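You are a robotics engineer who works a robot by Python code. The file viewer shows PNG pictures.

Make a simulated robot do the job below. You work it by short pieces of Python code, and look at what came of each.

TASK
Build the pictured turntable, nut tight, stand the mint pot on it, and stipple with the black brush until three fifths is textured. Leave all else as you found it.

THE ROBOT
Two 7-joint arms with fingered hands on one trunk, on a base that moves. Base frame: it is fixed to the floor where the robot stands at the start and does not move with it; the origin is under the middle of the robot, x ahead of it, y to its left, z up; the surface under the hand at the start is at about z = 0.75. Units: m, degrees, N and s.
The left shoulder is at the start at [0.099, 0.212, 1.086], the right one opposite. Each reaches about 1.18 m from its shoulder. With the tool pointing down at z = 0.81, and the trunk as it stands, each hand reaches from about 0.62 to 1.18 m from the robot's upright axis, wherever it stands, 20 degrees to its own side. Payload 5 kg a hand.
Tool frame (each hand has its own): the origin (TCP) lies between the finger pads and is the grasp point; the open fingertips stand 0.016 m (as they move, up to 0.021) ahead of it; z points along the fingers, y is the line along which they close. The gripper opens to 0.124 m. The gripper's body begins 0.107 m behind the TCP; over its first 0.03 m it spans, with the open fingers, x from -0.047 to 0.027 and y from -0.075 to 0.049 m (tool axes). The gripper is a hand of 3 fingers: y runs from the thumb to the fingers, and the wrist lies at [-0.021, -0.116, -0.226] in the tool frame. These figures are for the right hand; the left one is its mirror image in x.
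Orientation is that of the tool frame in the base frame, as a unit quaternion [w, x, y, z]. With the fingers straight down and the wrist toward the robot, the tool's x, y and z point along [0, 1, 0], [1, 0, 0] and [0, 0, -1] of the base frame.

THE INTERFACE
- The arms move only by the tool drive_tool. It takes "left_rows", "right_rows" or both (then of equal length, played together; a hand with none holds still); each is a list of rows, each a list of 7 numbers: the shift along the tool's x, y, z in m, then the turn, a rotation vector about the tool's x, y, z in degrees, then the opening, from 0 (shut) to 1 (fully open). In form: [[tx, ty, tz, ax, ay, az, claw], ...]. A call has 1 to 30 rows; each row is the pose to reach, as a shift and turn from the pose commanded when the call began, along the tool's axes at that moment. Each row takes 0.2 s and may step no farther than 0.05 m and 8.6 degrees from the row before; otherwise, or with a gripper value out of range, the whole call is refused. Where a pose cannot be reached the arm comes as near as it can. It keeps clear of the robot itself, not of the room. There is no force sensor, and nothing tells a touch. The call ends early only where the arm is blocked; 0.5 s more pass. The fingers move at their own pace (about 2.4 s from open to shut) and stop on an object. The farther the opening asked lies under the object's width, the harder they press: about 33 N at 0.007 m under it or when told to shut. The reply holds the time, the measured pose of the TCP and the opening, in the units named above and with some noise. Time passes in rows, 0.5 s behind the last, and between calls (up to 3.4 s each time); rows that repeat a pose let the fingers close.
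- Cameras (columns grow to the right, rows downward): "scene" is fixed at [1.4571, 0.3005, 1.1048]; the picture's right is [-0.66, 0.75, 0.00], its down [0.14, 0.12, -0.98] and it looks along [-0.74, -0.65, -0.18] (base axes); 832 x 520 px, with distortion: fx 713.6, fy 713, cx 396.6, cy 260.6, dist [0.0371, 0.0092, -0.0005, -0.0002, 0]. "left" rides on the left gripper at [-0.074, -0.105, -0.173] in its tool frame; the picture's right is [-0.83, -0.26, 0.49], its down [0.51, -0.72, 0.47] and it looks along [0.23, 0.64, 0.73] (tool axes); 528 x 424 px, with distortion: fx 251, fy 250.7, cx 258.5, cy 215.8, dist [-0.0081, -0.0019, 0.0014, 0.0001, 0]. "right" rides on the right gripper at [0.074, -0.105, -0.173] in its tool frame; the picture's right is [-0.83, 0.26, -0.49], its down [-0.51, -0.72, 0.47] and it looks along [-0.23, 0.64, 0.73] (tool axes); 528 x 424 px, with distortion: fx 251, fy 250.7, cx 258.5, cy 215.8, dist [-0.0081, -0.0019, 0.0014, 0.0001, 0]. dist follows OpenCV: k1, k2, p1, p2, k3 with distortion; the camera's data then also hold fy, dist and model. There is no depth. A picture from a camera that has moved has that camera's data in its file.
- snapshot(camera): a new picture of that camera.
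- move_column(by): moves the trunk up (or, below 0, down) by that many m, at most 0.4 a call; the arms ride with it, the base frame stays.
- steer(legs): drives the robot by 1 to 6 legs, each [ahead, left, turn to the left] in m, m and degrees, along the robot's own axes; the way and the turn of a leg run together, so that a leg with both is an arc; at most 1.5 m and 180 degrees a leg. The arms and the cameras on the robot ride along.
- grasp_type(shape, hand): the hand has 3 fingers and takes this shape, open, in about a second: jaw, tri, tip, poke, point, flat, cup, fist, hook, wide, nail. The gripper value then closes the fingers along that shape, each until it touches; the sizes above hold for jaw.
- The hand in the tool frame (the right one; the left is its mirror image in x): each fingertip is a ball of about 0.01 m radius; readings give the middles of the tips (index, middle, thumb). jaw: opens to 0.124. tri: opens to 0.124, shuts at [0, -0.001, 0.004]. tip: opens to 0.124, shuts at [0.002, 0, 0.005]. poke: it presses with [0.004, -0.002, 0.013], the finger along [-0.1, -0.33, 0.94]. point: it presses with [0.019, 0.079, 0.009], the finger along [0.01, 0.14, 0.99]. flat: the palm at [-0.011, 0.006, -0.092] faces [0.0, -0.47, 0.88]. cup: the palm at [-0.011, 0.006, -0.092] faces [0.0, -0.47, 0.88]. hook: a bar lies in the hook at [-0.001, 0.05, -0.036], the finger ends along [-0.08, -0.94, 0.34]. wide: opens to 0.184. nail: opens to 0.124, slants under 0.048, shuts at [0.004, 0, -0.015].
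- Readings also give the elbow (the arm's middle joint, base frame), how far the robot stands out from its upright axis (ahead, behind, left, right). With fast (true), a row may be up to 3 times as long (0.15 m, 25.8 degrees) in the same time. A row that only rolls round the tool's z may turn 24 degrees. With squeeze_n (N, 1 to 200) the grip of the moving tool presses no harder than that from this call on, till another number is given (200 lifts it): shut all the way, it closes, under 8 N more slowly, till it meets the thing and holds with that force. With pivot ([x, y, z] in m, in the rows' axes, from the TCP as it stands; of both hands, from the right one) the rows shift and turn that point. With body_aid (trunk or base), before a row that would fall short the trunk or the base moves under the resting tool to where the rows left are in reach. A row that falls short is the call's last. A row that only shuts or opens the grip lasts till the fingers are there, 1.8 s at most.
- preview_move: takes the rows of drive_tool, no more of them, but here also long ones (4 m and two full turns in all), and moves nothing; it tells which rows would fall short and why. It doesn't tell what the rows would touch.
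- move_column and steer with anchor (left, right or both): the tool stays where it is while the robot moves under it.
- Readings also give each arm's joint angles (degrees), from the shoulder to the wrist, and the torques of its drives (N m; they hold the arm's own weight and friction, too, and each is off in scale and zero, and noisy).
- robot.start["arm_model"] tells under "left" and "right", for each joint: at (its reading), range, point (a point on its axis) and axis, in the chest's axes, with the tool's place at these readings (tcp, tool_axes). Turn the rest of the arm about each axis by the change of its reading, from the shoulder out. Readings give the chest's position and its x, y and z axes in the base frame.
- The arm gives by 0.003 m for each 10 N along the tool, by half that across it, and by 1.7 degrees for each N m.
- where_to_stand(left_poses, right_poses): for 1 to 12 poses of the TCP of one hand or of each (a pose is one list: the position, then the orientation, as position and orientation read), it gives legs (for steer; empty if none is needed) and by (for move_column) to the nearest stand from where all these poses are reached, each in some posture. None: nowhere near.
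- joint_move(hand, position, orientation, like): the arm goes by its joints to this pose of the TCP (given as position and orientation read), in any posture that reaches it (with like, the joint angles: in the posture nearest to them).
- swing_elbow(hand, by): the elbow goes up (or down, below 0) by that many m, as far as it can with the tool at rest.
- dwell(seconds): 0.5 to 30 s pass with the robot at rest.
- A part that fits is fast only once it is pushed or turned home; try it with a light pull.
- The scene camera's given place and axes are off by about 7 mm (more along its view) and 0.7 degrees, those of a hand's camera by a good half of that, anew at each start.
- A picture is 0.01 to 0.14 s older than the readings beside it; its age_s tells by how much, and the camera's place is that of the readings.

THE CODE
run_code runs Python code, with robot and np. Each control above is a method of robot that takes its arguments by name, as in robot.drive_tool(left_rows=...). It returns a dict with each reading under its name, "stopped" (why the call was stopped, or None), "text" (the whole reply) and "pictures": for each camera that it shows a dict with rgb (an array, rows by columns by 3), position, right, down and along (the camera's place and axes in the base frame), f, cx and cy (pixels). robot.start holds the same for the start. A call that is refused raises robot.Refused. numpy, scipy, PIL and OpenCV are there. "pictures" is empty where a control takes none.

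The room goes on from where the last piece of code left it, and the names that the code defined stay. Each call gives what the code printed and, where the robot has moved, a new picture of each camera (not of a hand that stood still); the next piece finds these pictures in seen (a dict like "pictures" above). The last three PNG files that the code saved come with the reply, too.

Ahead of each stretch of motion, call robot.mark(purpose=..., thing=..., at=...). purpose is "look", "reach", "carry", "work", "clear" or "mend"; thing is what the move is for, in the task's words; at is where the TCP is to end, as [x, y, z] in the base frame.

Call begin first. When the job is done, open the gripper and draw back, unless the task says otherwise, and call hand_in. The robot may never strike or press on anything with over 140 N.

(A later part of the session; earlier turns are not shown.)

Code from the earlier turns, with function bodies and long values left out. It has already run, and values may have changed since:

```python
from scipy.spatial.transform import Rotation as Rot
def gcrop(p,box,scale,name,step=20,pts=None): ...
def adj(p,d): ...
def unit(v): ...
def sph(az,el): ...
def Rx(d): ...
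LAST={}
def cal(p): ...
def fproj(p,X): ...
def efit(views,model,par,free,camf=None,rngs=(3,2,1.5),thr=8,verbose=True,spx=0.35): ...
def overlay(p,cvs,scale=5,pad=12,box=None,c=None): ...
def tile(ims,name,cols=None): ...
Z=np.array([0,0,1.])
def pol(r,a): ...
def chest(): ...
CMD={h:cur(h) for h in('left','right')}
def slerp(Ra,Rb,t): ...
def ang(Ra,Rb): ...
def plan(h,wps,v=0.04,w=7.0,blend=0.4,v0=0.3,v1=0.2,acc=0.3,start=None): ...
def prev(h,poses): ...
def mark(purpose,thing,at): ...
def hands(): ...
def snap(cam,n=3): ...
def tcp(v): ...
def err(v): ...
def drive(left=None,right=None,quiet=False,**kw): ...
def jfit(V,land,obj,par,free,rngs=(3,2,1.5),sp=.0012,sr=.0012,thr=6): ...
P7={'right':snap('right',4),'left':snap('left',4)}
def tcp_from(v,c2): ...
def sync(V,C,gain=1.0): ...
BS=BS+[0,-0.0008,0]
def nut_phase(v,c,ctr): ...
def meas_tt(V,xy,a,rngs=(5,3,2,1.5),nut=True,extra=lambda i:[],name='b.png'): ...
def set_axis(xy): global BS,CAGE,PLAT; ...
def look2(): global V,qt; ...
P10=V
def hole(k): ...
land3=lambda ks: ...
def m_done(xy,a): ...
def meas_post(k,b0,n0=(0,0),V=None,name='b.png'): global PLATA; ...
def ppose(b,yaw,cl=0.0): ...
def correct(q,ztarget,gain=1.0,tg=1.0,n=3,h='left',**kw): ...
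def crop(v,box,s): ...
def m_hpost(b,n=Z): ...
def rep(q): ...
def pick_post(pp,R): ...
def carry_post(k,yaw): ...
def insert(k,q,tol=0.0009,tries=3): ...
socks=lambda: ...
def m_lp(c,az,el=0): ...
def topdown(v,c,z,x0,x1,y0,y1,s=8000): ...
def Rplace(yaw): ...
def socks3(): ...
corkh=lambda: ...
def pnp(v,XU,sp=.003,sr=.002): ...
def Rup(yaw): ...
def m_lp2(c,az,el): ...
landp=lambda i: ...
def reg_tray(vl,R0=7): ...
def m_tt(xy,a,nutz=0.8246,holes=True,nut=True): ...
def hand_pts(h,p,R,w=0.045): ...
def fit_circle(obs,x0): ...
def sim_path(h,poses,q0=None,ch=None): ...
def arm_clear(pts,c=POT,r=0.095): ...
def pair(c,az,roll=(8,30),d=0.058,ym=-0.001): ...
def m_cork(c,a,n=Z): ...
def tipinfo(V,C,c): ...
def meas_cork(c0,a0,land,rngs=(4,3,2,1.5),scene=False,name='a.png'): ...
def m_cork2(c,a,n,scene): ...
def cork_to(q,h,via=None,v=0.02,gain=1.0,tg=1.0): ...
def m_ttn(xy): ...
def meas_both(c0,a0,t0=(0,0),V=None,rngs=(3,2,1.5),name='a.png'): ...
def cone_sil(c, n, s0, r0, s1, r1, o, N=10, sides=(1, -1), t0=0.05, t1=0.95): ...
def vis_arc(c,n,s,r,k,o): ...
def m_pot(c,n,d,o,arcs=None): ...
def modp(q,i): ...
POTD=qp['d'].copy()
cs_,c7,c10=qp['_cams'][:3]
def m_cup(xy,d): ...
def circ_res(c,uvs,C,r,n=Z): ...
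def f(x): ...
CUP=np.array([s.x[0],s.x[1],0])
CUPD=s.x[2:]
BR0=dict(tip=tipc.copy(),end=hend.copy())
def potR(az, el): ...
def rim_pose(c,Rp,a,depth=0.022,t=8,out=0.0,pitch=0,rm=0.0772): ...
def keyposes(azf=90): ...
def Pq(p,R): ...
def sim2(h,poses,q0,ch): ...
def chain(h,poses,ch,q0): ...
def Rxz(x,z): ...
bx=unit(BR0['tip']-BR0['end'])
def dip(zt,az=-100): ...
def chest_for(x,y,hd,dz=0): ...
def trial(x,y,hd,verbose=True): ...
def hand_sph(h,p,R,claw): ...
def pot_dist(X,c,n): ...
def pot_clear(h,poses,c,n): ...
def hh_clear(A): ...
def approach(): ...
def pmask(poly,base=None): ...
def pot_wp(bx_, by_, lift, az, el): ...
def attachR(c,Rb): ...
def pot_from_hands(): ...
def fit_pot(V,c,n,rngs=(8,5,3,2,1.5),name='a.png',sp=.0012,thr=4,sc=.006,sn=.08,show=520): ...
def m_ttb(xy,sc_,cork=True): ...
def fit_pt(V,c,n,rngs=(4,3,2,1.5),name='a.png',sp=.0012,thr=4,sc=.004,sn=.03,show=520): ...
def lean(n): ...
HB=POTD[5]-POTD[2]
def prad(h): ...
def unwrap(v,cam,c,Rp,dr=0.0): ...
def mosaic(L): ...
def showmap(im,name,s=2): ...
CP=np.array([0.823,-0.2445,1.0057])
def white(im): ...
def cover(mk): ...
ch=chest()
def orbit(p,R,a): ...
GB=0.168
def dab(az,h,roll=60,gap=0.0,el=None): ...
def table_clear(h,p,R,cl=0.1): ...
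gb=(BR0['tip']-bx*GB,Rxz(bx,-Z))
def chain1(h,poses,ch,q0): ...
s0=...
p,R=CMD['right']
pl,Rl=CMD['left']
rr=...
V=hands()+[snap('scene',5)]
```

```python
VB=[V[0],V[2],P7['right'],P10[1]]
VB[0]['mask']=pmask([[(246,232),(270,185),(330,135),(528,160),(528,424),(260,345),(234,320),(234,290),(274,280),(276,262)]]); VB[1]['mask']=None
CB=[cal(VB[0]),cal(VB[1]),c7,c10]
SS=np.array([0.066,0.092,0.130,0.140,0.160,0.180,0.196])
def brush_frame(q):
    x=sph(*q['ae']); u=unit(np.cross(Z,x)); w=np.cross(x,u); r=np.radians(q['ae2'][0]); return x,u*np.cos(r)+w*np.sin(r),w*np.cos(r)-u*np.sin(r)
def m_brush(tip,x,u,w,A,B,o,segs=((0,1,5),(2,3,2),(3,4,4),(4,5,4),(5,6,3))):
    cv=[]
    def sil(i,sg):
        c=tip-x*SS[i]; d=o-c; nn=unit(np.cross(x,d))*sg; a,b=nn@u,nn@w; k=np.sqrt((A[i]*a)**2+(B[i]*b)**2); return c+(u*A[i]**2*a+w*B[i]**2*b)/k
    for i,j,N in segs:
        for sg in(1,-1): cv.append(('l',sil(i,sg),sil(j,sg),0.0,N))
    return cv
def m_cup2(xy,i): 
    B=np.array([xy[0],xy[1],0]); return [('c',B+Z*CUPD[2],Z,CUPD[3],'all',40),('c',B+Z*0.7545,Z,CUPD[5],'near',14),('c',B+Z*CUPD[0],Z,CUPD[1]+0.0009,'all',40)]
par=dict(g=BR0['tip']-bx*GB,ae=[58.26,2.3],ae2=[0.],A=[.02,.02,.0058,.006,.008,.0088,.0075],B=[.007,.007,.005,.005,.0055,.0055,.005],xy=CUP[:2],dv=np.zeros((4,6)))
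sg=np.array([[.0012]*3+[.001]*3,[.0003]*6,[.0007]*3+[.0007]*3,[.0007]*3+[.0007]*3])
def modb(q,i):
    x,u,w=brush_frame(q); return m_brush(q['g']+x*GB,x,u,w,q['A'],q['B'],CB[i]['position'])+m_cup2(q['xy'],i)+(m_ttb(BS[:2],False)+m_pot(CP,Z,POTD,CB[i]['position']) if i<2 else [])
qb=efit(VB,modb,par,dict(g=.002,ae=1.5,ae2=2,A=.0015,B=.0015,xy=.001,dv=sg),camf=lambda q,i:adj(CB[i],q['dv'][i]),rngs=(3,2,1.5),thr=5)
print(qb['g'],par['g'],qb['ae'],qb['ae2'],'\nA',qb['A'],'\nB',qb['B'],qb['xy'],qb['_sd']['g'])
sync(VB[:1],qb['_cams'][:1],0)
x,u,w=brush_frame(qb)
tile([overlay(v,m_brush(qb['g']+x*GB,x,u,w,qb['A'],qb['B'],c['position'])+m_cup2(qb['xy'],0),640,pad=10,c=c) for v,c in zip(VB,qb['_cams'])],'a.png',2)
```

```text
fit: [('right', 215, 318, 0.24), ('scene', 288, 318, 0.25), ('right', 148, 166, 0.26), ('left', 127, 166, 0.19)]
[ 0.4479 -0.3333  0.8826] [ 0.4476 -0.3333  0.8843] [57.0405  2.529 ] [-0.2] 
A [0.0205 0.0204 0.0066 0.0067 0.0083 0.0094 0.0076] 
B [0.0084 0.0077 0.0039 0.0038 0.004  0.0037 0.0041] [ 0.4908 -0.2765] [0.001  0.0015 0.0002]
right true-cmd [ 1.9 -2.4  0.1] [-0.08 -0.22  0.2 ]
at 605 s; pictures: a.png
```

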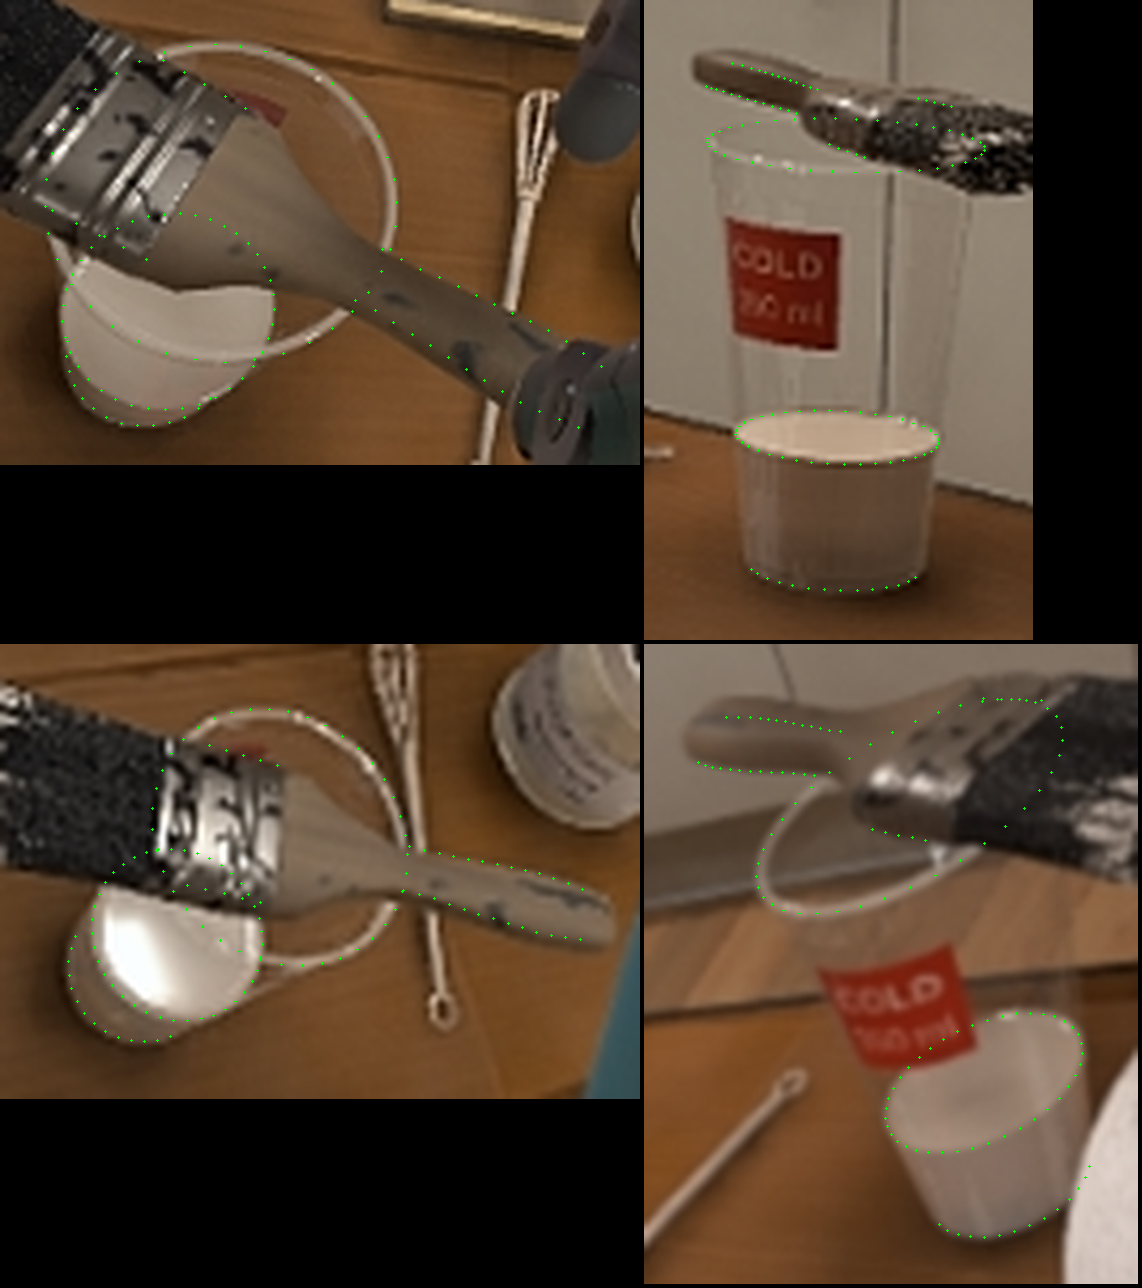

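```python
par=dict(g=[0.4479,-0.3333,0.8845],ae=[57.3,2.0],ae2=[0.],A=[.0205,.0205,.0066,.0067,.0085,.0095,.008],B=[.0085,.0085,.006,.006,.0064,.0064,.006],xy=CUP[:2],dv=np.zeros((4,6)))
qb=efit(VB,modb,par,dict(g=.0015,ae=1.5,ae2=2,A=.001,B=.0005,xy=.001,dv=sg),camf=lambda q,i:adj(CB[i],q['dv'][i]),rngs=(1.2,1.0),thr=5)
print(qb['g'],qb['ae'],qb['ae2'],'\nA',qb['A'],'\nB',qb['B'],qb['xy'],qb['_sd']['g'])
sync(VB[:1],qb['_cams'][:1],0)
x,u,w=brush_frame(qb)
tile([overlay(v,m_brush(qb['g']+x*GB,x,u,w,qb['A'],qb['B'],c['position']),640,pad=10,c=c) for v,c in zip(VB,qb['_cams'])],'a.png',2)
print(LAST['right_fingertips'])
gcrop(VB[0],(30,165,190,285),7,'b.png',step=10)
```

```text
fit: [('right', 93, 318, 0.31), ('scene', 272, 318, 0.31), ('right', 133, 166, 0.24), ('left', 110, 166, 0.16)]
[ 0.4476 -0.3335  0.8848] [57.1767  1.6137] [0.3402] 
A [0.0213 0.0208 0.0065 0.0062 0.0079 0.0095 0.008 ] 
B [0.0085 0.0086 0.006  0.0061 0.0067 0.0067 0.006 ] [ 0.4905 -0.2764] [0.0008 0.0012 0.0002]
right true-cmd [-0.6 -1.4 -0.5] [-0.06 -0.17  0.21]
[[0.0127, 0.0282, 0.0056], [-0.0131, 0.0287, 0.0045], [0.0004, -0.0298, 0.004]]
at 605 s; pictures: a.png, b.png
```

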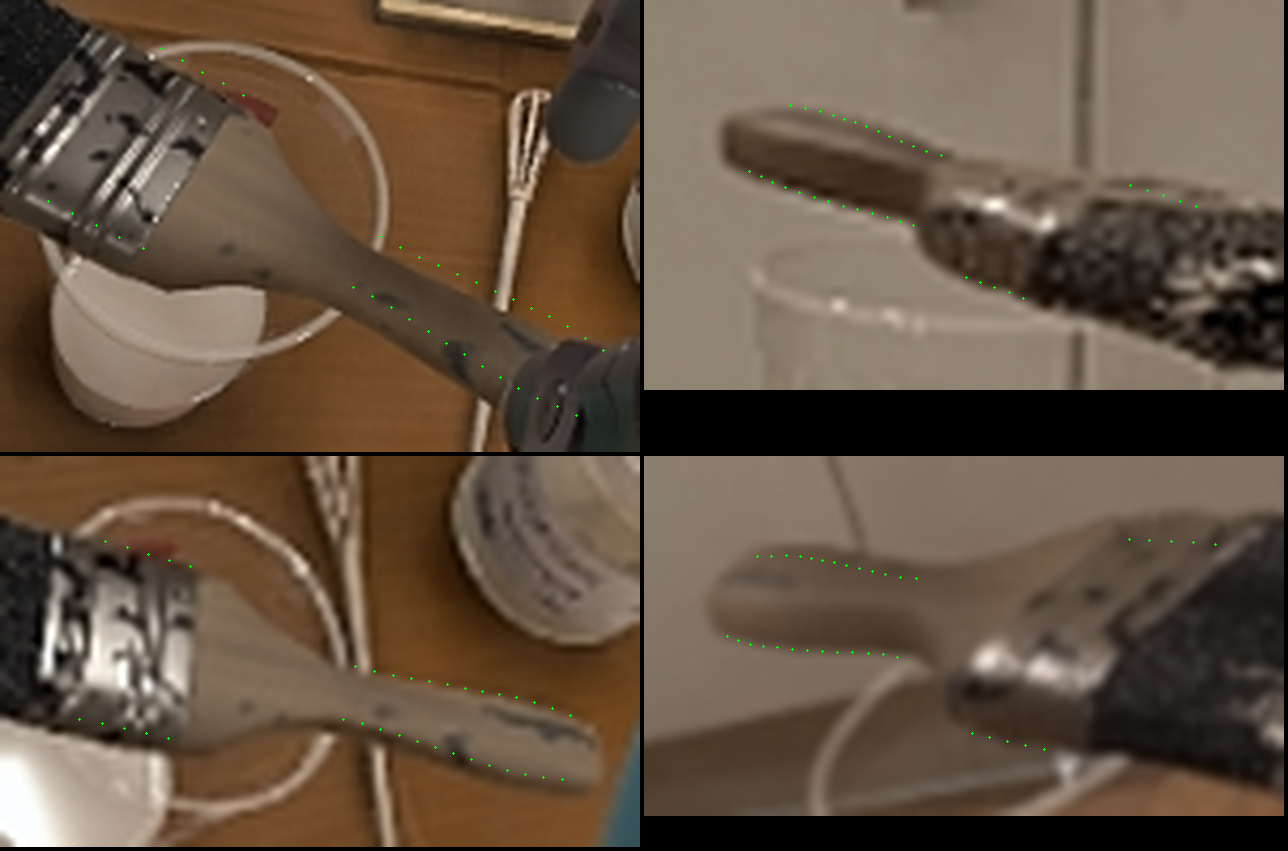

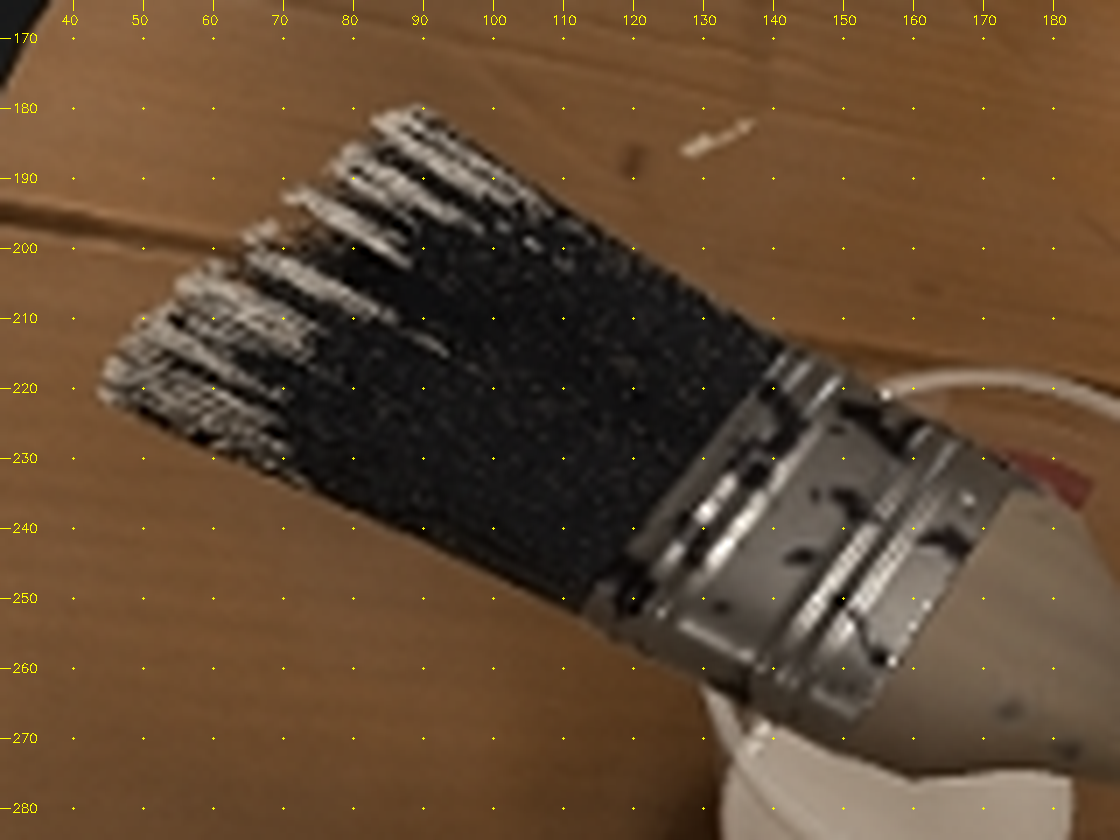

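```python
qr=jfit([VB[0]],lambda i:m_cup2([0.4905,-0.2764],0)+m_ttb(BS[:2],False)+m_pot(CP,Z,POTD,CB[0]['position']),lambda q,i:[],{},{},rngs=(4,3,2,1.5),sp=.002,sr=.001,thr=5)
sync(VB[:1],qr['_cams'],0); CB[0]=qr['_cams'][0]
par['g']=[0.4480,-0.3336,0.8845]; sg[0]=[.0005]*6
qb=efit(VB,modb,par,dict(g=.0015,ae=1.5,ae2=2,A=.001,B=.0005,xy=.001,dv=sg),camf=lambda q,i:adj(CB[i],q['dv'][i]),rngs=(1.5,1.2,1.0),thr=5)
print(qb['g'],qb['ae'],qb['ae2'],'\nA',qb['A'],'\nB',qb['B'],qb['xy'])
sync(VB[:1],qb['_cams'][:1],0)
x,u,w=brush_frame(qb)
tile([overlay(v,m_brush(qb['g']+x*GB,x,u,w,qb['A'],qb['B'],c['position']),640,pad=10,c=c) for v,c in zip(VB[:2],qb['_cams'])],'a.png',2)
```

```text
fit: [('right', 165, 246, 0.29)]
right true-cmd [ 1.6 -2.3  0.4] [-0.08 -0.21  0.19]
fit: [('right', 185, 318, 0.19), ('scene', 267, 318, 0.27), ('right', 135, 166, 0.23), ('left', 119, 166, 0.21)]
[ 0.447  -0.3333  0.8842] [56.6345  1.5972] [-0.1753] 
A [0.0204 0.02   0.0064 0.0063 0.0079 0.0094 0.0081] 
B [0.0085 0.0084 0.0059 0.0057 0.0065 0.0067 0.0061] [ 0.4907 -0.2764]
right true-cmd [ 1.8 -2.3  0.3] [-0.08 -0.22  0.19]
at 605 s; pictures: a.png
```

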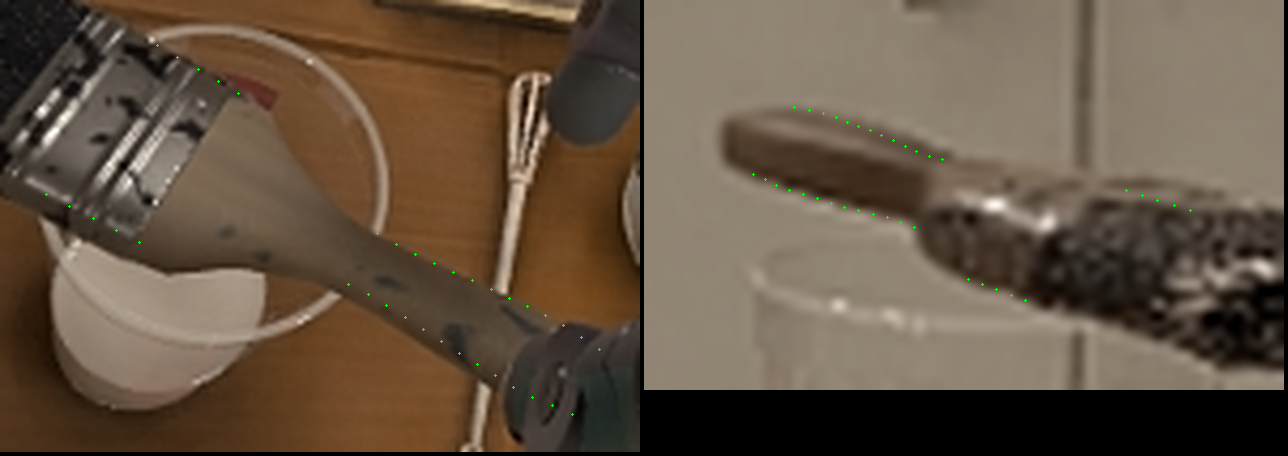

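```python
sync(VB[:1],qb['_cams'][:1],0.9)
bx,bu,bw=brush_frame(qb); BR0.update(g=qb['g'].copy(),x=bx,u=bu,w=bw,tip=qb['g']+bx*0.168,A=qb['A'],B=qb['B'])
GB=0.174; RG=Rxz(bx,-Z); PG=BR0['tip']-bx*GB-RG[:,2]*0.0036
drive(right=plan('right',[(PG,RG,0.29)],v=0.016))
V=[snap('right'),snap('scene',5)]; V[0]['mask']=pmask([[(246,232),(270,185),(330,135),(528,160),(528,424),(260,345),(236,320),(236,282),(272,272),(268,255)]])
C=[cal(v) for v in V]
land=lambda i:m_cup2([0.4907,-0.2764],0)+m_brush(BR0['tip'],bx,bu,bw,BR0['A'],BR0['B'],C[i]['position'])+m_ttb(BS[:2],False)
qr=jfit(V[:1],land,lambda q,i:[],{},{},rngs=(4,3,2,1.5),sp=.002,sr=.001,thr=5); sync(V[:1],qr['_cams'],0)
X,R=tcp_from(V[0],qr['_cams'][0]); T=X+np.array(LAST['right_fingertips'])@R.T; print('tips in brush frame (s,u,w) mm',(np.c_[-(T-BR0['tip'])@bx,(T-BR0['tip'])@bu,(T-BR0['tip'])@bw]*1000).round(1))
tile([overlay(V[0],land(0)[:13],800,pad=30,c=qr['_cams'][0]),crop(V[1],(470,190,600,290),6)],'a.png')
```

```text
right true-cmd [ 1.8 -2.3  0.3] [-0.08 -0.22  0.19]
t=606.6 right at [ 0.4423 -0.3392  0.8882] err mm [-1.3 -0.8  0.5] deg [0.2 0.  0.1] w 0.0345 q [ 107.   36. -113.   67.  130.  -39.  -51.] el [0.19 0.08 1.28]
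fit: [('right', 172, 216, 0.34)]
right true-cmd [-0.7 -0.5  1.4] [ 0.21 -0.07  0.01]
tips in brush frame (s,u,w) mm [[161.  -27.8   0. ]
 [187.2 -28.   -0.3]
 [174.5  29.4   1. ]]
at 607 s; pictures: scene, right, a.png
```

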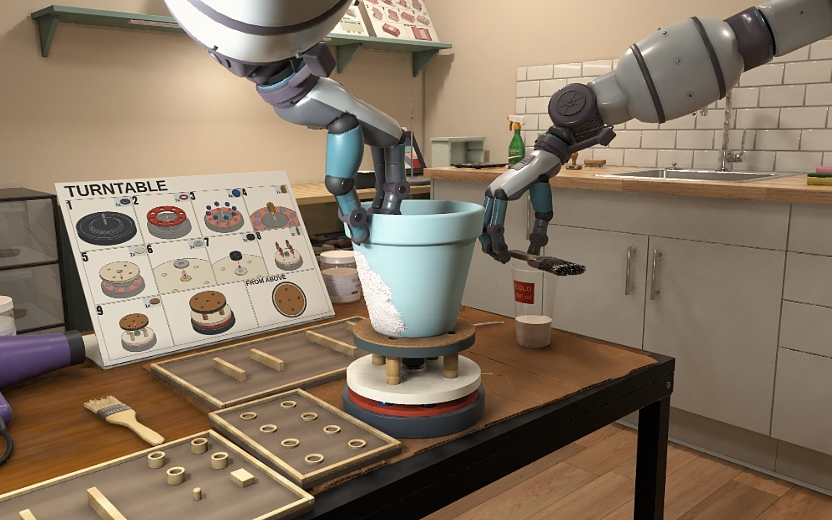

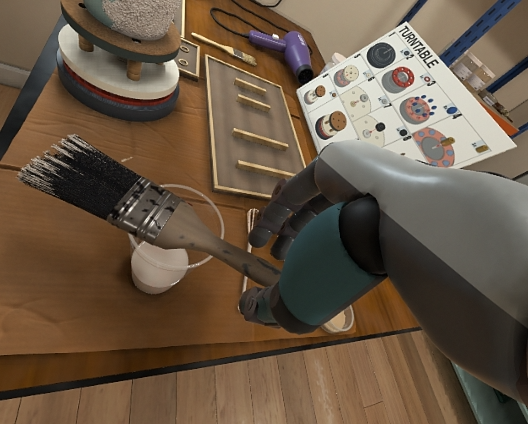

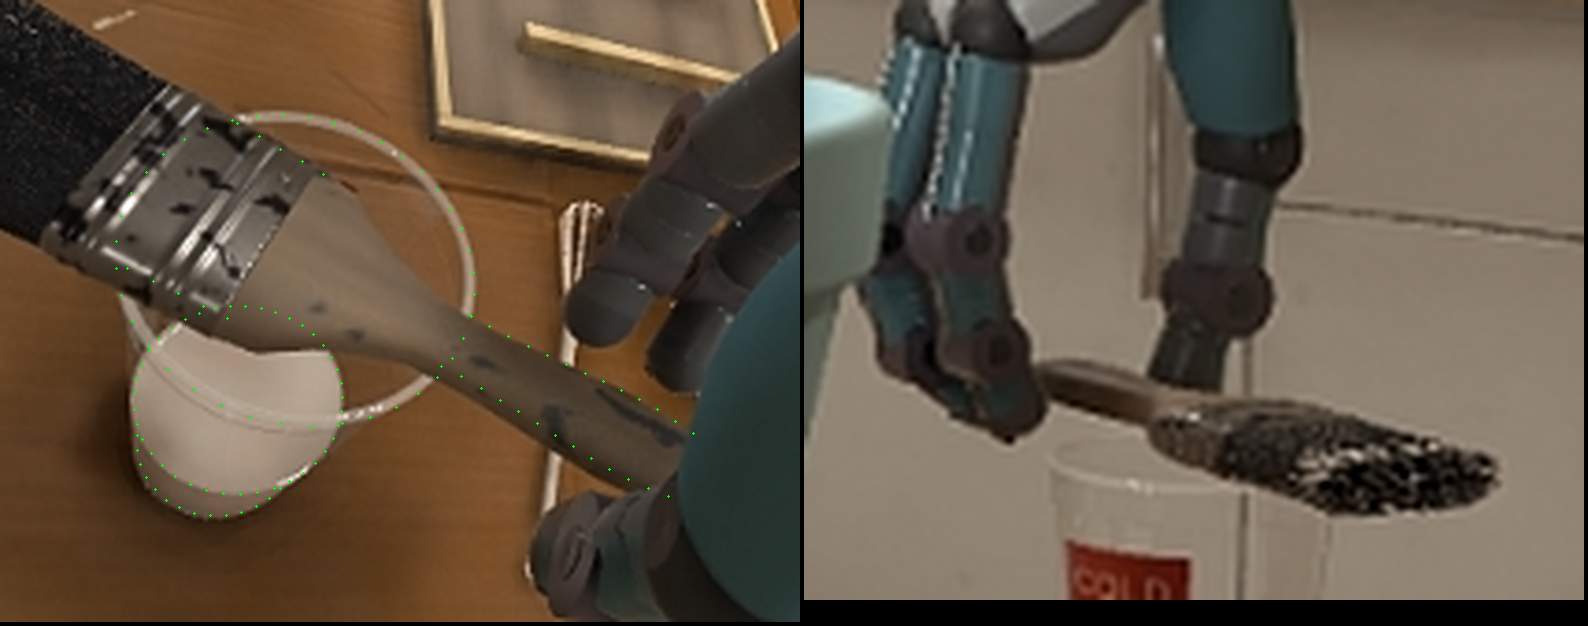

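```python
p,R=CMD['right']; p=p+np.array([0.0003,0,-0.001])
drive(right=[(p,R,0.22),(p,R,0.16),(p,R,0.0)],squeeze_n=20)
print(LAST['right_fingertips'],LAST['left_fingertips'])
V=[snap('right',5),snap('scene',5)]; V[0]['mask']=pmask([[(250,240),(270,185),(330,135),(528,160),(528,424),(260,345),(240,300),(240,272),(256,266)]])
C=[cal(v) for v in V]
land=lambda i:m_cup2([0.4907,-0.2764],0)+m_ttb(BS[:2],False)
def bobj(q,i):
    x,u,w=brush_frame(q); return m_brush(q['g']+x*0.168,x,u,w,BR0['A'],BR0['B'],C[i]['position'])
qr=jfit(V,land,bobj,dict(g=BR0['g'],ae=qb['ae'],ae2=qb['ae2']),dict(g=.001,ae=2,ae2=3),rngs=(4,3,2,1.5),sp=.0015,sr=.001,thr=5); sync(V[:1],qr['_cams'][:1],0)
print(qr['g']-BR0['g'],qr['ae'],qr['ae2'])
tile([overlay(V[0],land(0)[:3]+bobj(qr,0),800,pad=30,c=qr['_cams'][0]),crop(V[1],(470,190,600,290),6)],'a.png')
VG=V; qG=qr; PICK=CMD['right']; PICKT=tcp_from(V[0],qr['_cams'][0])
```

```text
t=609.2 right at [ 0.4442 -0.3392  0.8866] err mm [ 0.3 -0.8 -0.1] deg [0.2 0.  0.1] w 0.0189 q [ 106.   36. -113.   66.  130.  -39.  -51.] el [0.19 0.08 1.28]
[[0.0123, 0.0179, 0.0037], [-0.0114, 0.0186, 0.0037], [-0.0005, -0.0157, 0.0023]] [[-0.0116, 0.0101, 0.0044], [0.0121, 0.0103, 0.0044], [-0.0003, -0.0113, 0.003]]
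fit: [('right', 143, 216, 0.36), ('scene', 187, 216, 0.32)]
right true-cmd [ 0.8 -1.5  0.2] [ 0.26 -0.11  0.19]
[ 0.0006 -0.0004  0.0002] [56.4004  1.6969] [1.0644]
at 609 s; pictures: scene, right, a.png
```

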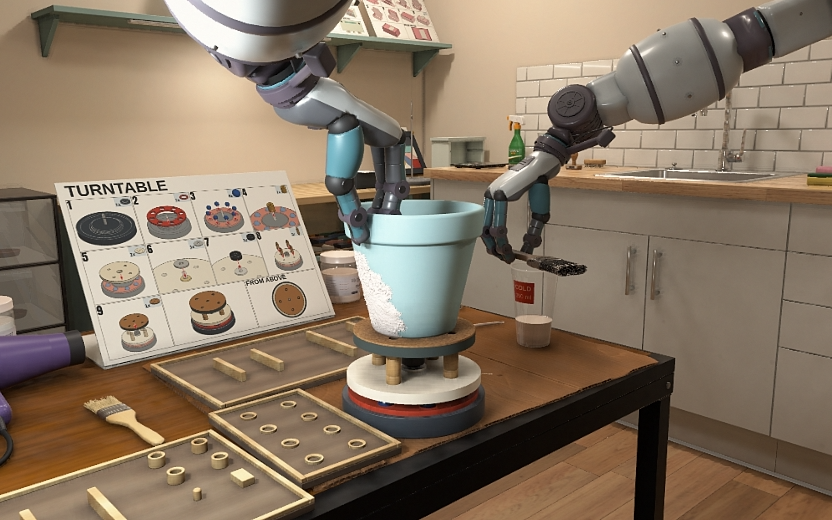

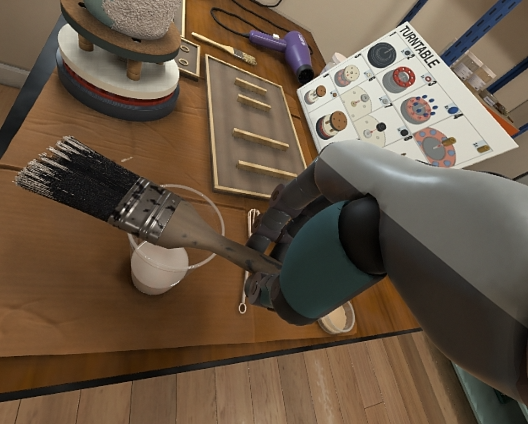

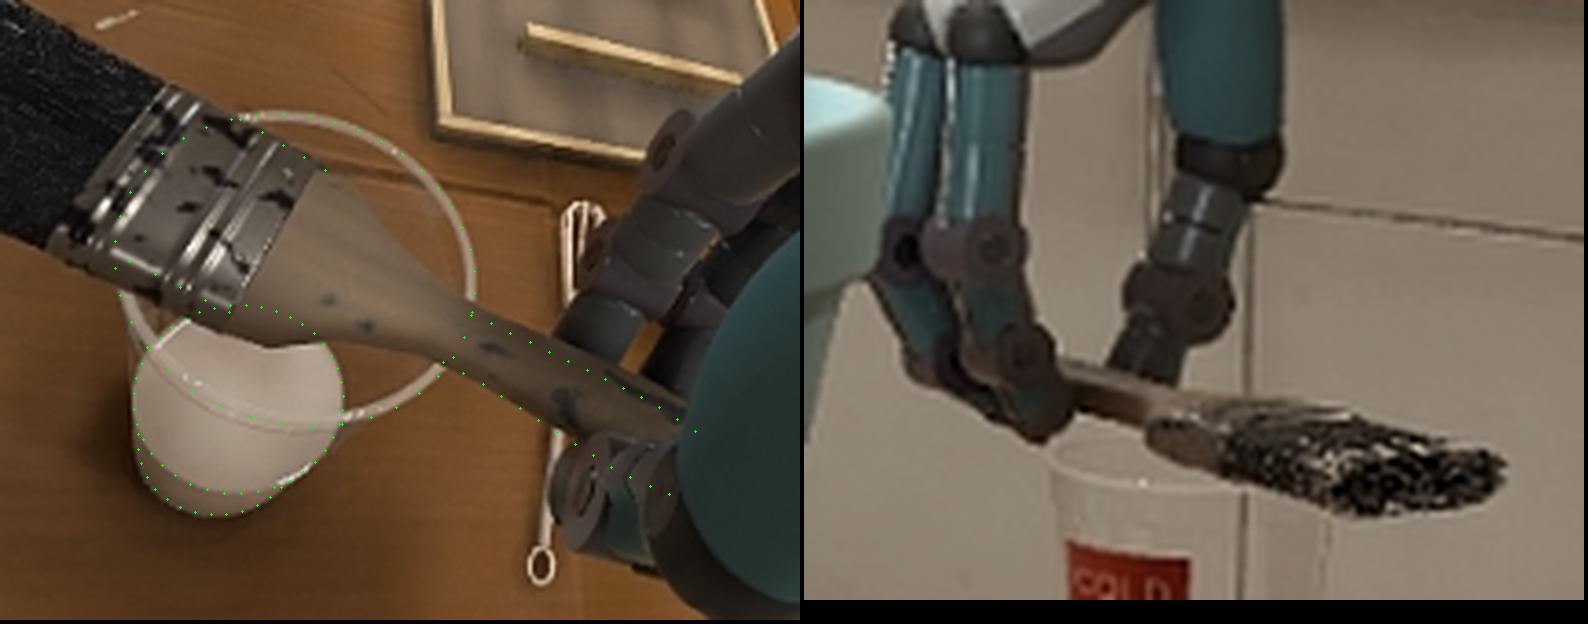

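```python
x,u,w=brush_frame(qG); Rb=np.c_[x,-u,-w]; tip=qG['g']+x*0.168
X,R=PICKT; BT=dict(t=R.T@(tip-X),R=R.T@Rb); print(BT['t'],np.degrees(Rot.from_matrix(BT['R']).as_rotvec()))
CUP=np.array([0.4907,-0.2764,0]); ZP=CUPD[2]
def b2t(tip,Rb,cl=0.0): R=Rb@BT['R'].T; return (tip-R@BT['t'],R,cl)
def t2b(p,R): return p+R@BT['t'],R@BT['R']
def bplan(wps,start=None,**kw):
    s=start or t2b(*CMD['right']); return [b2t(p,R) for p,R,_ in plan('right',wps,start=(s[0],s[1],0),**kw)]
def bdip(z,az=-120): return (CUP+Z*z,Rxz(-Z,pol(1,az)))
def bdab(az,h,roll=-45,gap=0.0,el=None,c=None):
    c=CP if c is None else c; el=(12.8 if h<HB else 4) if el is None else el
    x=sph(az+180,el); return (np.r_[c[:2],c[2]-POTD[5]+h]+pol(float(prad(h)),az)-x*gap,Rxz(x,-Z)@Rx(roll))
def brush_pts(p,R):
    t,Rb=t2b(p,R); L=np.array([(-s,sy*a,sz*b) for s,a,b in((0,.0235,.009),(.03,.022,.009),(.061,.02,.008),(.094,.02,.008),(.13,.007,.006),(.205,.008,.006)) for sy in(1,0,-1) for sz in(1,-1)]); return t+L@Rb.T
def cup_clear(X):
    r=np.linalg.norm(X[:,:2]-CUP[:2],axis=1); rw=0.0286+(np.minimum(X[:,2],0.879)-ZP)*(0.0376-0.0286)/(0.879-ZP); return np.hypot(r-rw,np.maximum(X[:,2]-0.879,0)).min()
t0,R0=t2b(*CMD['right'])
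for az in(-105,-120,-135):
    rows=bplan([(t0+Z*0.03,R0),(CUP+np.array([0.02,0.035,0.925]),slerp(R0,bdip(0,az)[1],0.5)),bdip(0.895,az)],v=0.015,w=7)
    ex=bplan([bdip(0.782,az)],start=bdip(0.895,az),v=0.03)
    s=sim_path('right',rows+ex); print(az,len(rows),[round(cup_clear(brush_pts(*r[:2]))*1000) for r in rows+ex])
    for k in list(range(0,len(rows),4))+[len(rows)-1,len(s)-1]: print('  ',s[k][0].round(),round(s[k][1],4),round(s[k][2]),s[k][3][3].round(2),s[k][3][5].round(2))
    for daz,roll in((185,-30),(185,-45),(195,-50)):
        o=chain1('right',[b2t(*a)[:2] for a in (bdip(0.895,az),bdab(daz,0.128,roll,0.02),bdab(daz,0.03,roll))],chest(),s[len(rows)-1][0]); print('    dab',daz,roll,[(a[0].round(),round(a[1],3),round(a[2])) for a in o])
```

```text
[0.1747 0.0003 0.0032] [ 1.0018 -0.1694  0.4226]
-105 18 [4, 13, 27, 39, 41, 44, 41, 38, 36, 34, 33, 32, 30, 27, 25, 22, 21, 20, 15, 12, 9, 6, 4, 3, 2]
   [ 107.   36. -113.   67.  130.  -39.  -50.] 0.0 34 [0.19 0.08 1.29] [ 0.33 -0.3   1.12]
   [ 117.   39. -120.   79.  119.  -28.  -44.] 0.0 27 [0.17 0.1  1.35] [ 0.35 -0.27  1.18]
   [ 124.   43. -124.   96.   50.  -18.    7.] 0.0 23 [0.14 0.13 1.39] [ 0.39 -0.18  1.21]
   [ 105.   52. -102.  111.    2.  -33.   16.] 0.0 33 [0.09 0.18 1.29] [ 0.42 -0.09  1.18]
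   [ 90.  54. -95. 116. -34. -39.  21.] 0.0 28 [0.08 0.21 1.21] [ 0.43 -0.03  1.1 ]
   [ 89.  55. -95. 116. -37. -40.  21.] 0.0 28 [0.08 0.21 1.21] [ 0.43 -0.03  1.09]
   [ 79.  51. -95. 108. -53. -40.  31.] 0.0 36 [0.1  0.21 1.15] [ 0.43 -0.03  0.98]
    dab 185 -30 [(array([ 73.,  45., -71., 113.,   2., -57.,  76.]), np.float64(0.0), 27), (array([ 62.,  39., -71., 104., -12., -47.,  88.]), np.float64(0.0), 33)]
    dab 185 -45 [(array([ 65.,  45., -69., 113., -24., -53.,  88.]), np.float64(0.0), 28), (array([ 54.,  37., -68., 102., -40., -48., 104.]), np.float64(0.0), 34)]
    dab 195 -50 [(array([ 64.,  43., -66., 104., -32., -35.,  94.]), np.float64(0.0), 28), (array([ 51.,  33., -59.,  93., -52., -29., 110.]), np.float64(0.0), 43)]
-120 18 [4, 13, 26, 39, 41, 44, 41, 38, 37, 36, 34, 32, 30, 28, 25, 22, 21, 20, 15, 12, 9, 6, 4, 3, 2]
   [ 107.   36. -113.   67.  130.  -39.  -50.] 0.0 34 [0.19 0.08 1.29] [ 0.33 -0.3   1.12]
   [ 119.   38. -123.   79.  116.  -27.  -39.] 0.0 24 [0.17 0.1  1.36] [ 0.36 -0.26  1.19]
   [ 127.   41. -127.   98.   44.  -25.   18.] 0.0 20 [0.15 0.13 1.41] [ 0.41 -0.18  1.22]
   [ 117.   46. -117.  112.    3.  -49.   28.] 0.0 30 [0.12 0.14 1.35] [ 0.46 -0.09  1.18]
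   [ 109.   44. -118.  117.  -25.  -66.   28.] 0.0 27 [0.13 0.13 1.29] [ 0.5  -0.02  1.1 ]
   [ 108.   44. -119.  117.  -26.  -67.   27.] 0.0 27 [0.13 0.13 1.29] [ 0.5  -0.02  1.09]
   [  99.   40. -121.  108.  -36.  -69.   34.] 0.0 26 [0.16 0.12 1.23] [ 0.5  -0.02  0.98]
    dab 185 -30 [(array([ 88.,  47., -90., 113.,   1., -56.,  90.]), np.float64(0.0), 27), (array([ 76.,  41., -89., 104., -13., -50., 104.]), np.float64(0.0), 33)]
    dab 185 -45 [(array([ 83.,  47., -92., 113., -24., -59., 104.]), np.float64(0.0), 27), (array([ 72.,  39., -92., 102., -38., -57., 119.]), np.float64(0.0), 34)]
    dab 195 -50 [(array([ 82.,  46., -90., 104., -36., -43., 112.]), np.float64(0.0), 27), (array([ 70.,  38., -88.,  93., -52., -43., 129.]), np.float64(0.0), 43)]
-135 18 [4, 13, 26, 39, 41, 43, 41, 38, 36, 34, 34, 32, 30, 27, 25, 22, 21, 20, 15, 12, 9, 6, 4, 3, 2]
   [ 107.   36. -113.   67.  130.  -39.  -50.] 0.0 34 [0.19 0.08 1.29] [ 0.33 -0.3   1.12]
   [ 121.   37. -126.   80.  115.  -27.  -34.] 0.0 21 [0.18 0.1  1.37] [ 0.36 -0.26  1.19]
   [ 133.   36. -135.   98.   43.  -29.   30.] 0.0 12 [0.18 0.11 1.45] [ 0.43 -0.18  1.23]
   [ 128.   36. -131.  112.   11.  -61.   40.] 0.0 16 [0.18 0.1  1.42] [ 0.51 -0.09  1.19]
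   [ 122.   28. -135.  114.   -7.  -87.   41.] 0.0 12 [0.24 0.06 1.39] [ 0.56 -0.04  1.1 ]
   [ 121.   27. -135.  114.   -7.  -88.   40.] 0.0 12 [0.24 0.05 1.38] [ 0.57 -0.03  1.09]
   [ 111.   23. -138.  106.  -13.  -90.   46.] 0.0 9 [0.27 0.03 1.3 ] [ 0.57 -0.03  0.98]
    dab 185 -30 [(array([ 101.,   46., -106.,  113.,    0.,  -56.,  101.]), np.float64(0.0), 14), (array([  87.,   40., -104.,  104.,  -14.,  -52.,  115.]), np.float64(0.0), 33)]
    dab 185 -45 [(array([  97.,   45., -110.,  113.,  -24.,  -63.,  115.]), np.float64(0.0), 14), (array([  85.,   37., -109.,  102.,  -35.,  -64.,  130.]), np.float64(0.0), 34)]
    dab 195 -50 [(array([  96.,   44., -108.,  104.,  -37.,  -49.,  124.]), np.float64(0.0), 14), (array([  83.,   37., -107.,   93.,  -48.,  -52.,  139.]), np.float64(0.0), 33)]
at 609 s; pictures: none, as the robot has not moved
```

```python
DAZ=-105
mark('carry','black brush',b2t(*bdip(0.785,DAZ))[0])
rows=bplan([(t0+Z*0.03,R0),(CUP+np.array([0.02,0.035,0.925]),slerp(R0,bdip(0,DAZ)[1],0.5)),bdip(0.897,DAZ),bdip(0.862,DAZ)],v=0.015,w=7,blend=0.3)
print([round(cup_clear(brush_pts(*r[:2]))*1000) for r in rows]); prev('right',rows)
drive(right=rows)
V=[snap('right',5),snap('scene',5)]; err(V[0]); print(LAST['right_fingertips'])
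t,Rb=t2b(*tcp(V[0])); print(t)
def m_br(t,Rb,o,full=True):
    cv=m_brush(t,Rb[:,0],Rb[:,1],Rb[:,2],BR0['A'],BR0['B'],o,segs=((0,1,5),(2,3,2),(3,4,4)))
    return cv
def tipbox(t,Rb): return np.array([t+Rb@np.array([0,a*0.0235,b*0.009]) for a in(-1,-.5,0,.5,1) for b in(-1,1)])
ims=[]
for v,s in zip(V,(800,700)):
    c=cal(v); ims.append(overlay(v,m_br(t,Rb,c['position'])+m_cup2(CUP,0)+[('l',t+Rb[:,1]*.0235,t-Rb[:,1]*.0235,0.0,5)],s,pad=20,c=c))
tile(ims,'a.png')
```

```text
[4, 13, 27, 38, 41, 44, 41, 39, 37, 35, 34, 33, 31, 28, 26, 23, 13, 12, 11, 11]
every row is in reach
right fingertips at the last pose, as now bent (base frame): [[0.509, -0.282, 1.024], [0.509, -0.282, 1.048], [0.476, -0.272, 1.037]]
t=613.7 right at [ 0.4911 -0.2745  1.0378] err mm [-1.2 -0.4  1.1] deg [0.1 0.2 0.1] w 0.0189 q [ 85.  54. -94. 114. -41. -39.  23.] el [0.08 0.21 1.19]
right tcp [ 0.4919 -0.274   1.0374] - cmd mm [-0.4  0.   0.7] deg [0.19 0.08 0.05]
[[0.0119, 0.0179, 0.005], [-0.0114, 0.0186, 0.0037], [-0.0005, -0.0157, 0.0023]]
[ 0.49   -0.2758  0.8627]
at 614 s; pictures: scene, right, a.png
```

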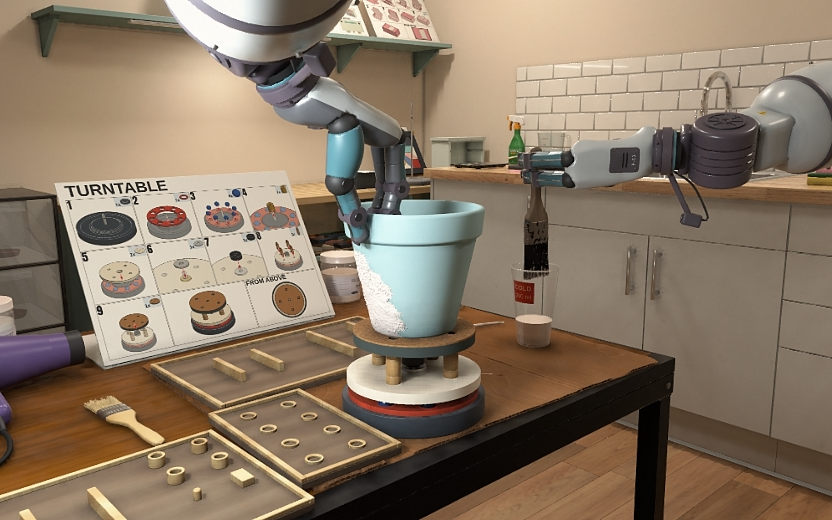

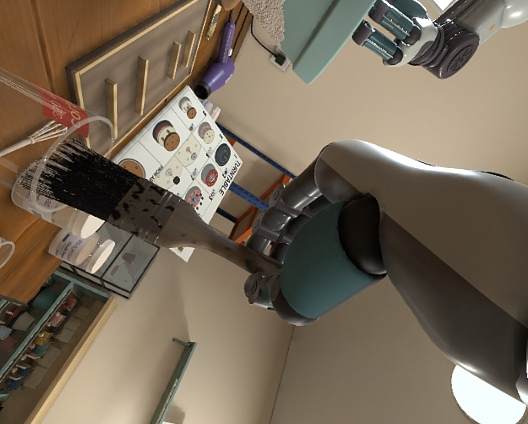

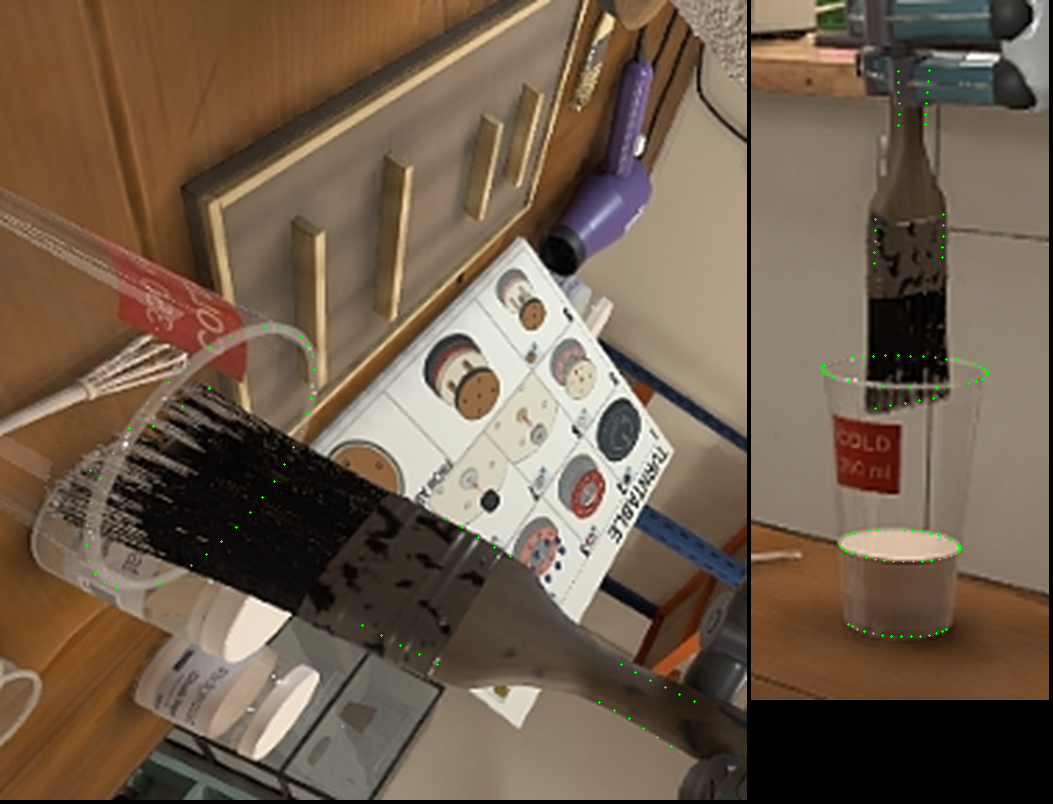

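```python
mark('work','black brush',b2t(*bdip(0.781,DAZ))[0])
drive(right=bplan([bdip(0.7805,DAZ)],v=0.022))
V=[snap('right',5),snap('scene',5)]; err(V[0])
t,Rb=t2b(*tcp(V[0])); print(t)
ims=[]
for v,s in zip(V,(800,700)):
    c=cal(v); ims.append(overlay(v,m_br(t,Rb,c['position'])+m_cup2(CUP,0)+[('l',t+Rb[:,1]*.0235,t-Rb[:,1]*.0235,0.0,5)],s,pad=20,c=c))
tile(ims,'a.png')
```

```text
t=615.5 right at [ 0.4926 -0.2745  0.9546] err mm [ 0.3 -0.4 -0.6] deg [-0.2 -0.1  0.1] w 0.0196 q [ 78.  50. -94. 107. -54. -40.  32.] el [0.1  0.21 1.14]
right tcp [ 0.4943 -0.2736  0.9547] - cmd mm [ 2.1  0.4 -0.5] deg [-0.12 -0.24  0.12]
[ 0.4935 -0.2764  0.78  ]
at 616 s; pictures: scene, right, a.png
```

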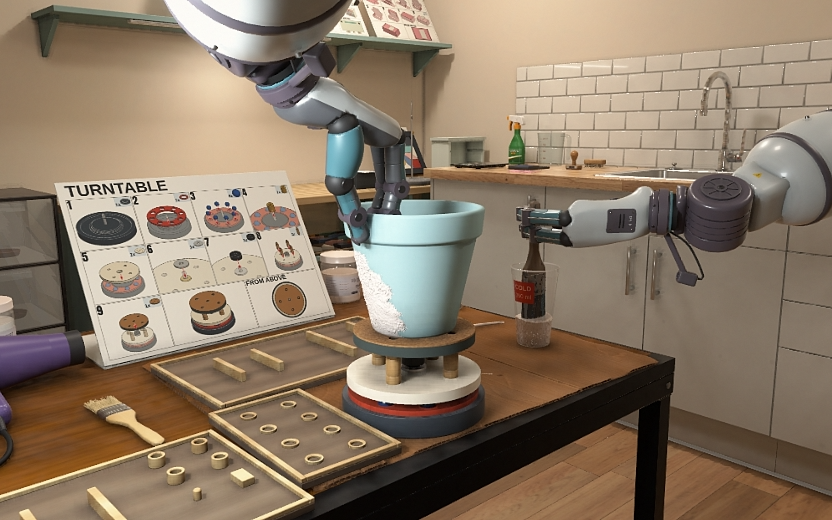

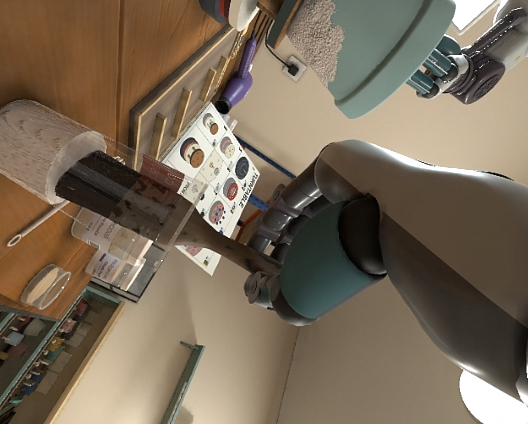

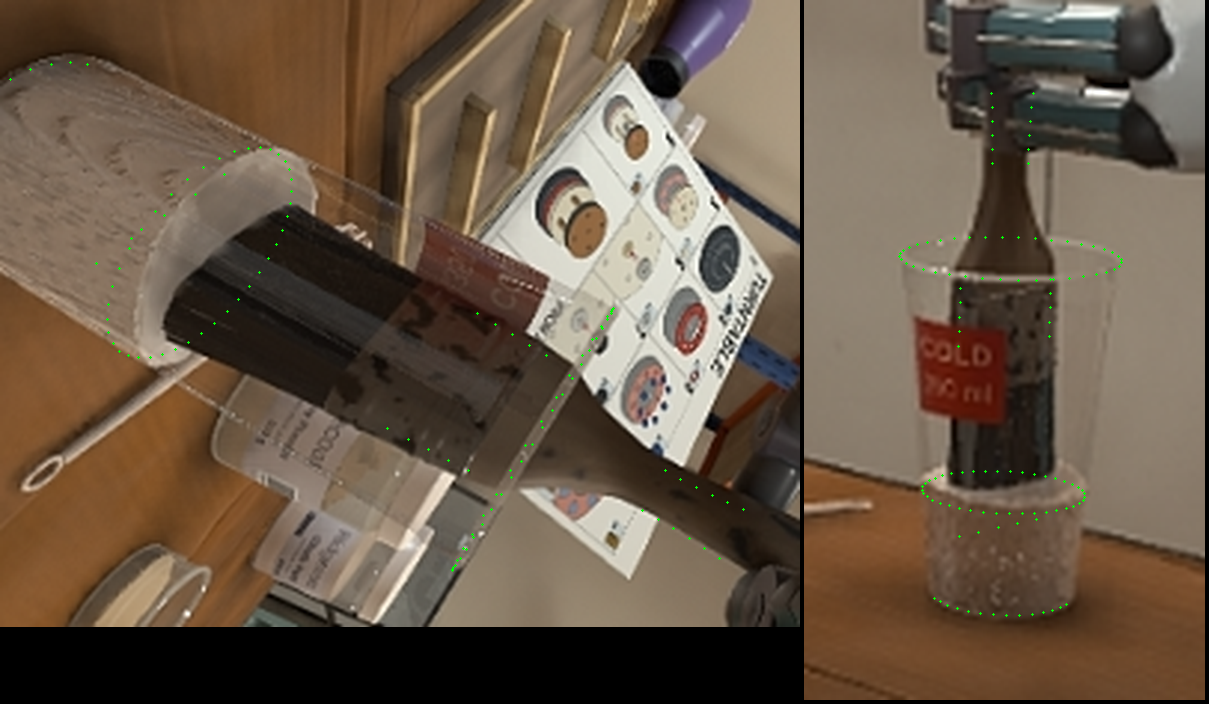

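```python
def cup_solid(X):
    r=np.linalg.norm(X[:,:2]-CUP[:2],axis=1); rw=0.0295+(np.minimum(X[:,2],0.879)-ZP)*(0.0376-0.0286)/(0.879-ZP); return np.hypot(np.maximum(r-rw,0),np.maximum(X[:,2]-0.880,0))
def tt_dist(X):
    r=np.linalg.norm(X[:,:2]-BS[:2],axis=1); return np.minimum(np.hypot(np.maximum(r-0.074,0),np.maximum(X[:,2]-0.8594,0)),np.hypot(np.maximum(r-0.0874,0),np.maximum(X[:,2]-0.8056,0)))
def clears(rows):
    o=[]
    for p,R,cl in rows:
        X,r=hand_sph('right',p,R,0.15); B=brush_pts(p,R)
        o.append([(cup_solid(X)-r).min(),cup_clear(B),(pot_dist(X,CP,Z)-r).min(),pot_dist(B,CP,Z).min(),tt_dist(B).min(),table_clear('right',p,R)])
    return dict(zip(('hand-cup','brush-cup','hand-pot','brush-pot','brush-tt','hand-table'),(np.min(o,0)*1000).round()))
def to_pot(tgt,start=None):
    a=bdip(0.915,DAZ); R1=tgt[1]; pre=tgt[0]-R1[:,0]*0.035
    mid=(np.array([0.60,-0.262,0.5*(0.915+pre[2])+0.004]),slerp(a[1],R1,0.5))
    return bplan([a,mid,(pre,R1),tgt],start=start,v=0.026,w=7.5,blend=0.3)
tgt=bdab(178,0.087,-45,0.012)
rows=to_pot(tgt); print(len(rows),clears(rows)); prev('right',rows)
for az in(165,175,185): print(az,clears([b2t(*bdab(az,0.026,-45,g)) for g in(0.016,-0.004)]))
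mark('work','mint pot',rows[-1][0])
drive(right=rows)
V=[snap('right',5),snap('scene',5),snap('left')]; err(V[0]); print(LAST['right_fingertips'])
```

```text
23 {'hand-cup': np.float64(21.0), 'brush-cup': np.float64(3.0), 'hand-pot': np.float64(158.0), 'brush-pot': np.float64(10.0), 'brush-tt': np.float64(65.0), 'hand-table': np.float64(109.0)}
every row is in reach
right fingertips at the last pose, as now bent (base frame): [[0.58, -0.25, 0.923], [0.555, -0.249, 0.918], [0.575, -0.225, 0.898]]
165 {'hand-cup': np.float64(69.0), 'brush-cup': np.float64(81.0), 'hand-pot': np.float64(147.0), 'brush-pot': np.float64(-3.0), 'brush-tt': np.float64(3.0), 'hand-table': np.float64(68.0)}
175 {'hand-cup': np.float64(34.0), 'brush-cup': np.float64(42.0), 'hand-pot': np.float64(147.0), 'brush-pot': np.float64(-3.0), 'brush-tt': np.float64(3.0), 'hand-table': np.float64(68.0)}
185 {'hand-cup': np.float64(18.0), 'brush-cup': np.float64(25.0), 'hand-pot': np.float64(147.0), 'brush-pot': np.float64(-3.0), 'brush-tt': np.float64(3.0), 'hand-table': np.float64(68.0)}
t=620.7 right at [ 0.5706 -0.2349  0.9116] err mm [ 0.2 -0.5  0.7] deg [ 0.1  0.2 -0. ] w 0.0197 q [ 56.  40. -69. 112. -35. -60. 100.] el [0.17 0.25 1.01]
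right tcp [ 0.5689 -0.2348  0.911 ] - cmd mm [-1.5 -0.4  0.1] deg [ 0.07  0.33 -0.05]
[[0.0115, 0.0186, 0.0035], [-0.013, 0.0178, 0.0039], [0.0003, -0.0156, 0.0014]]
at 621 s; pictures: scene, right
```

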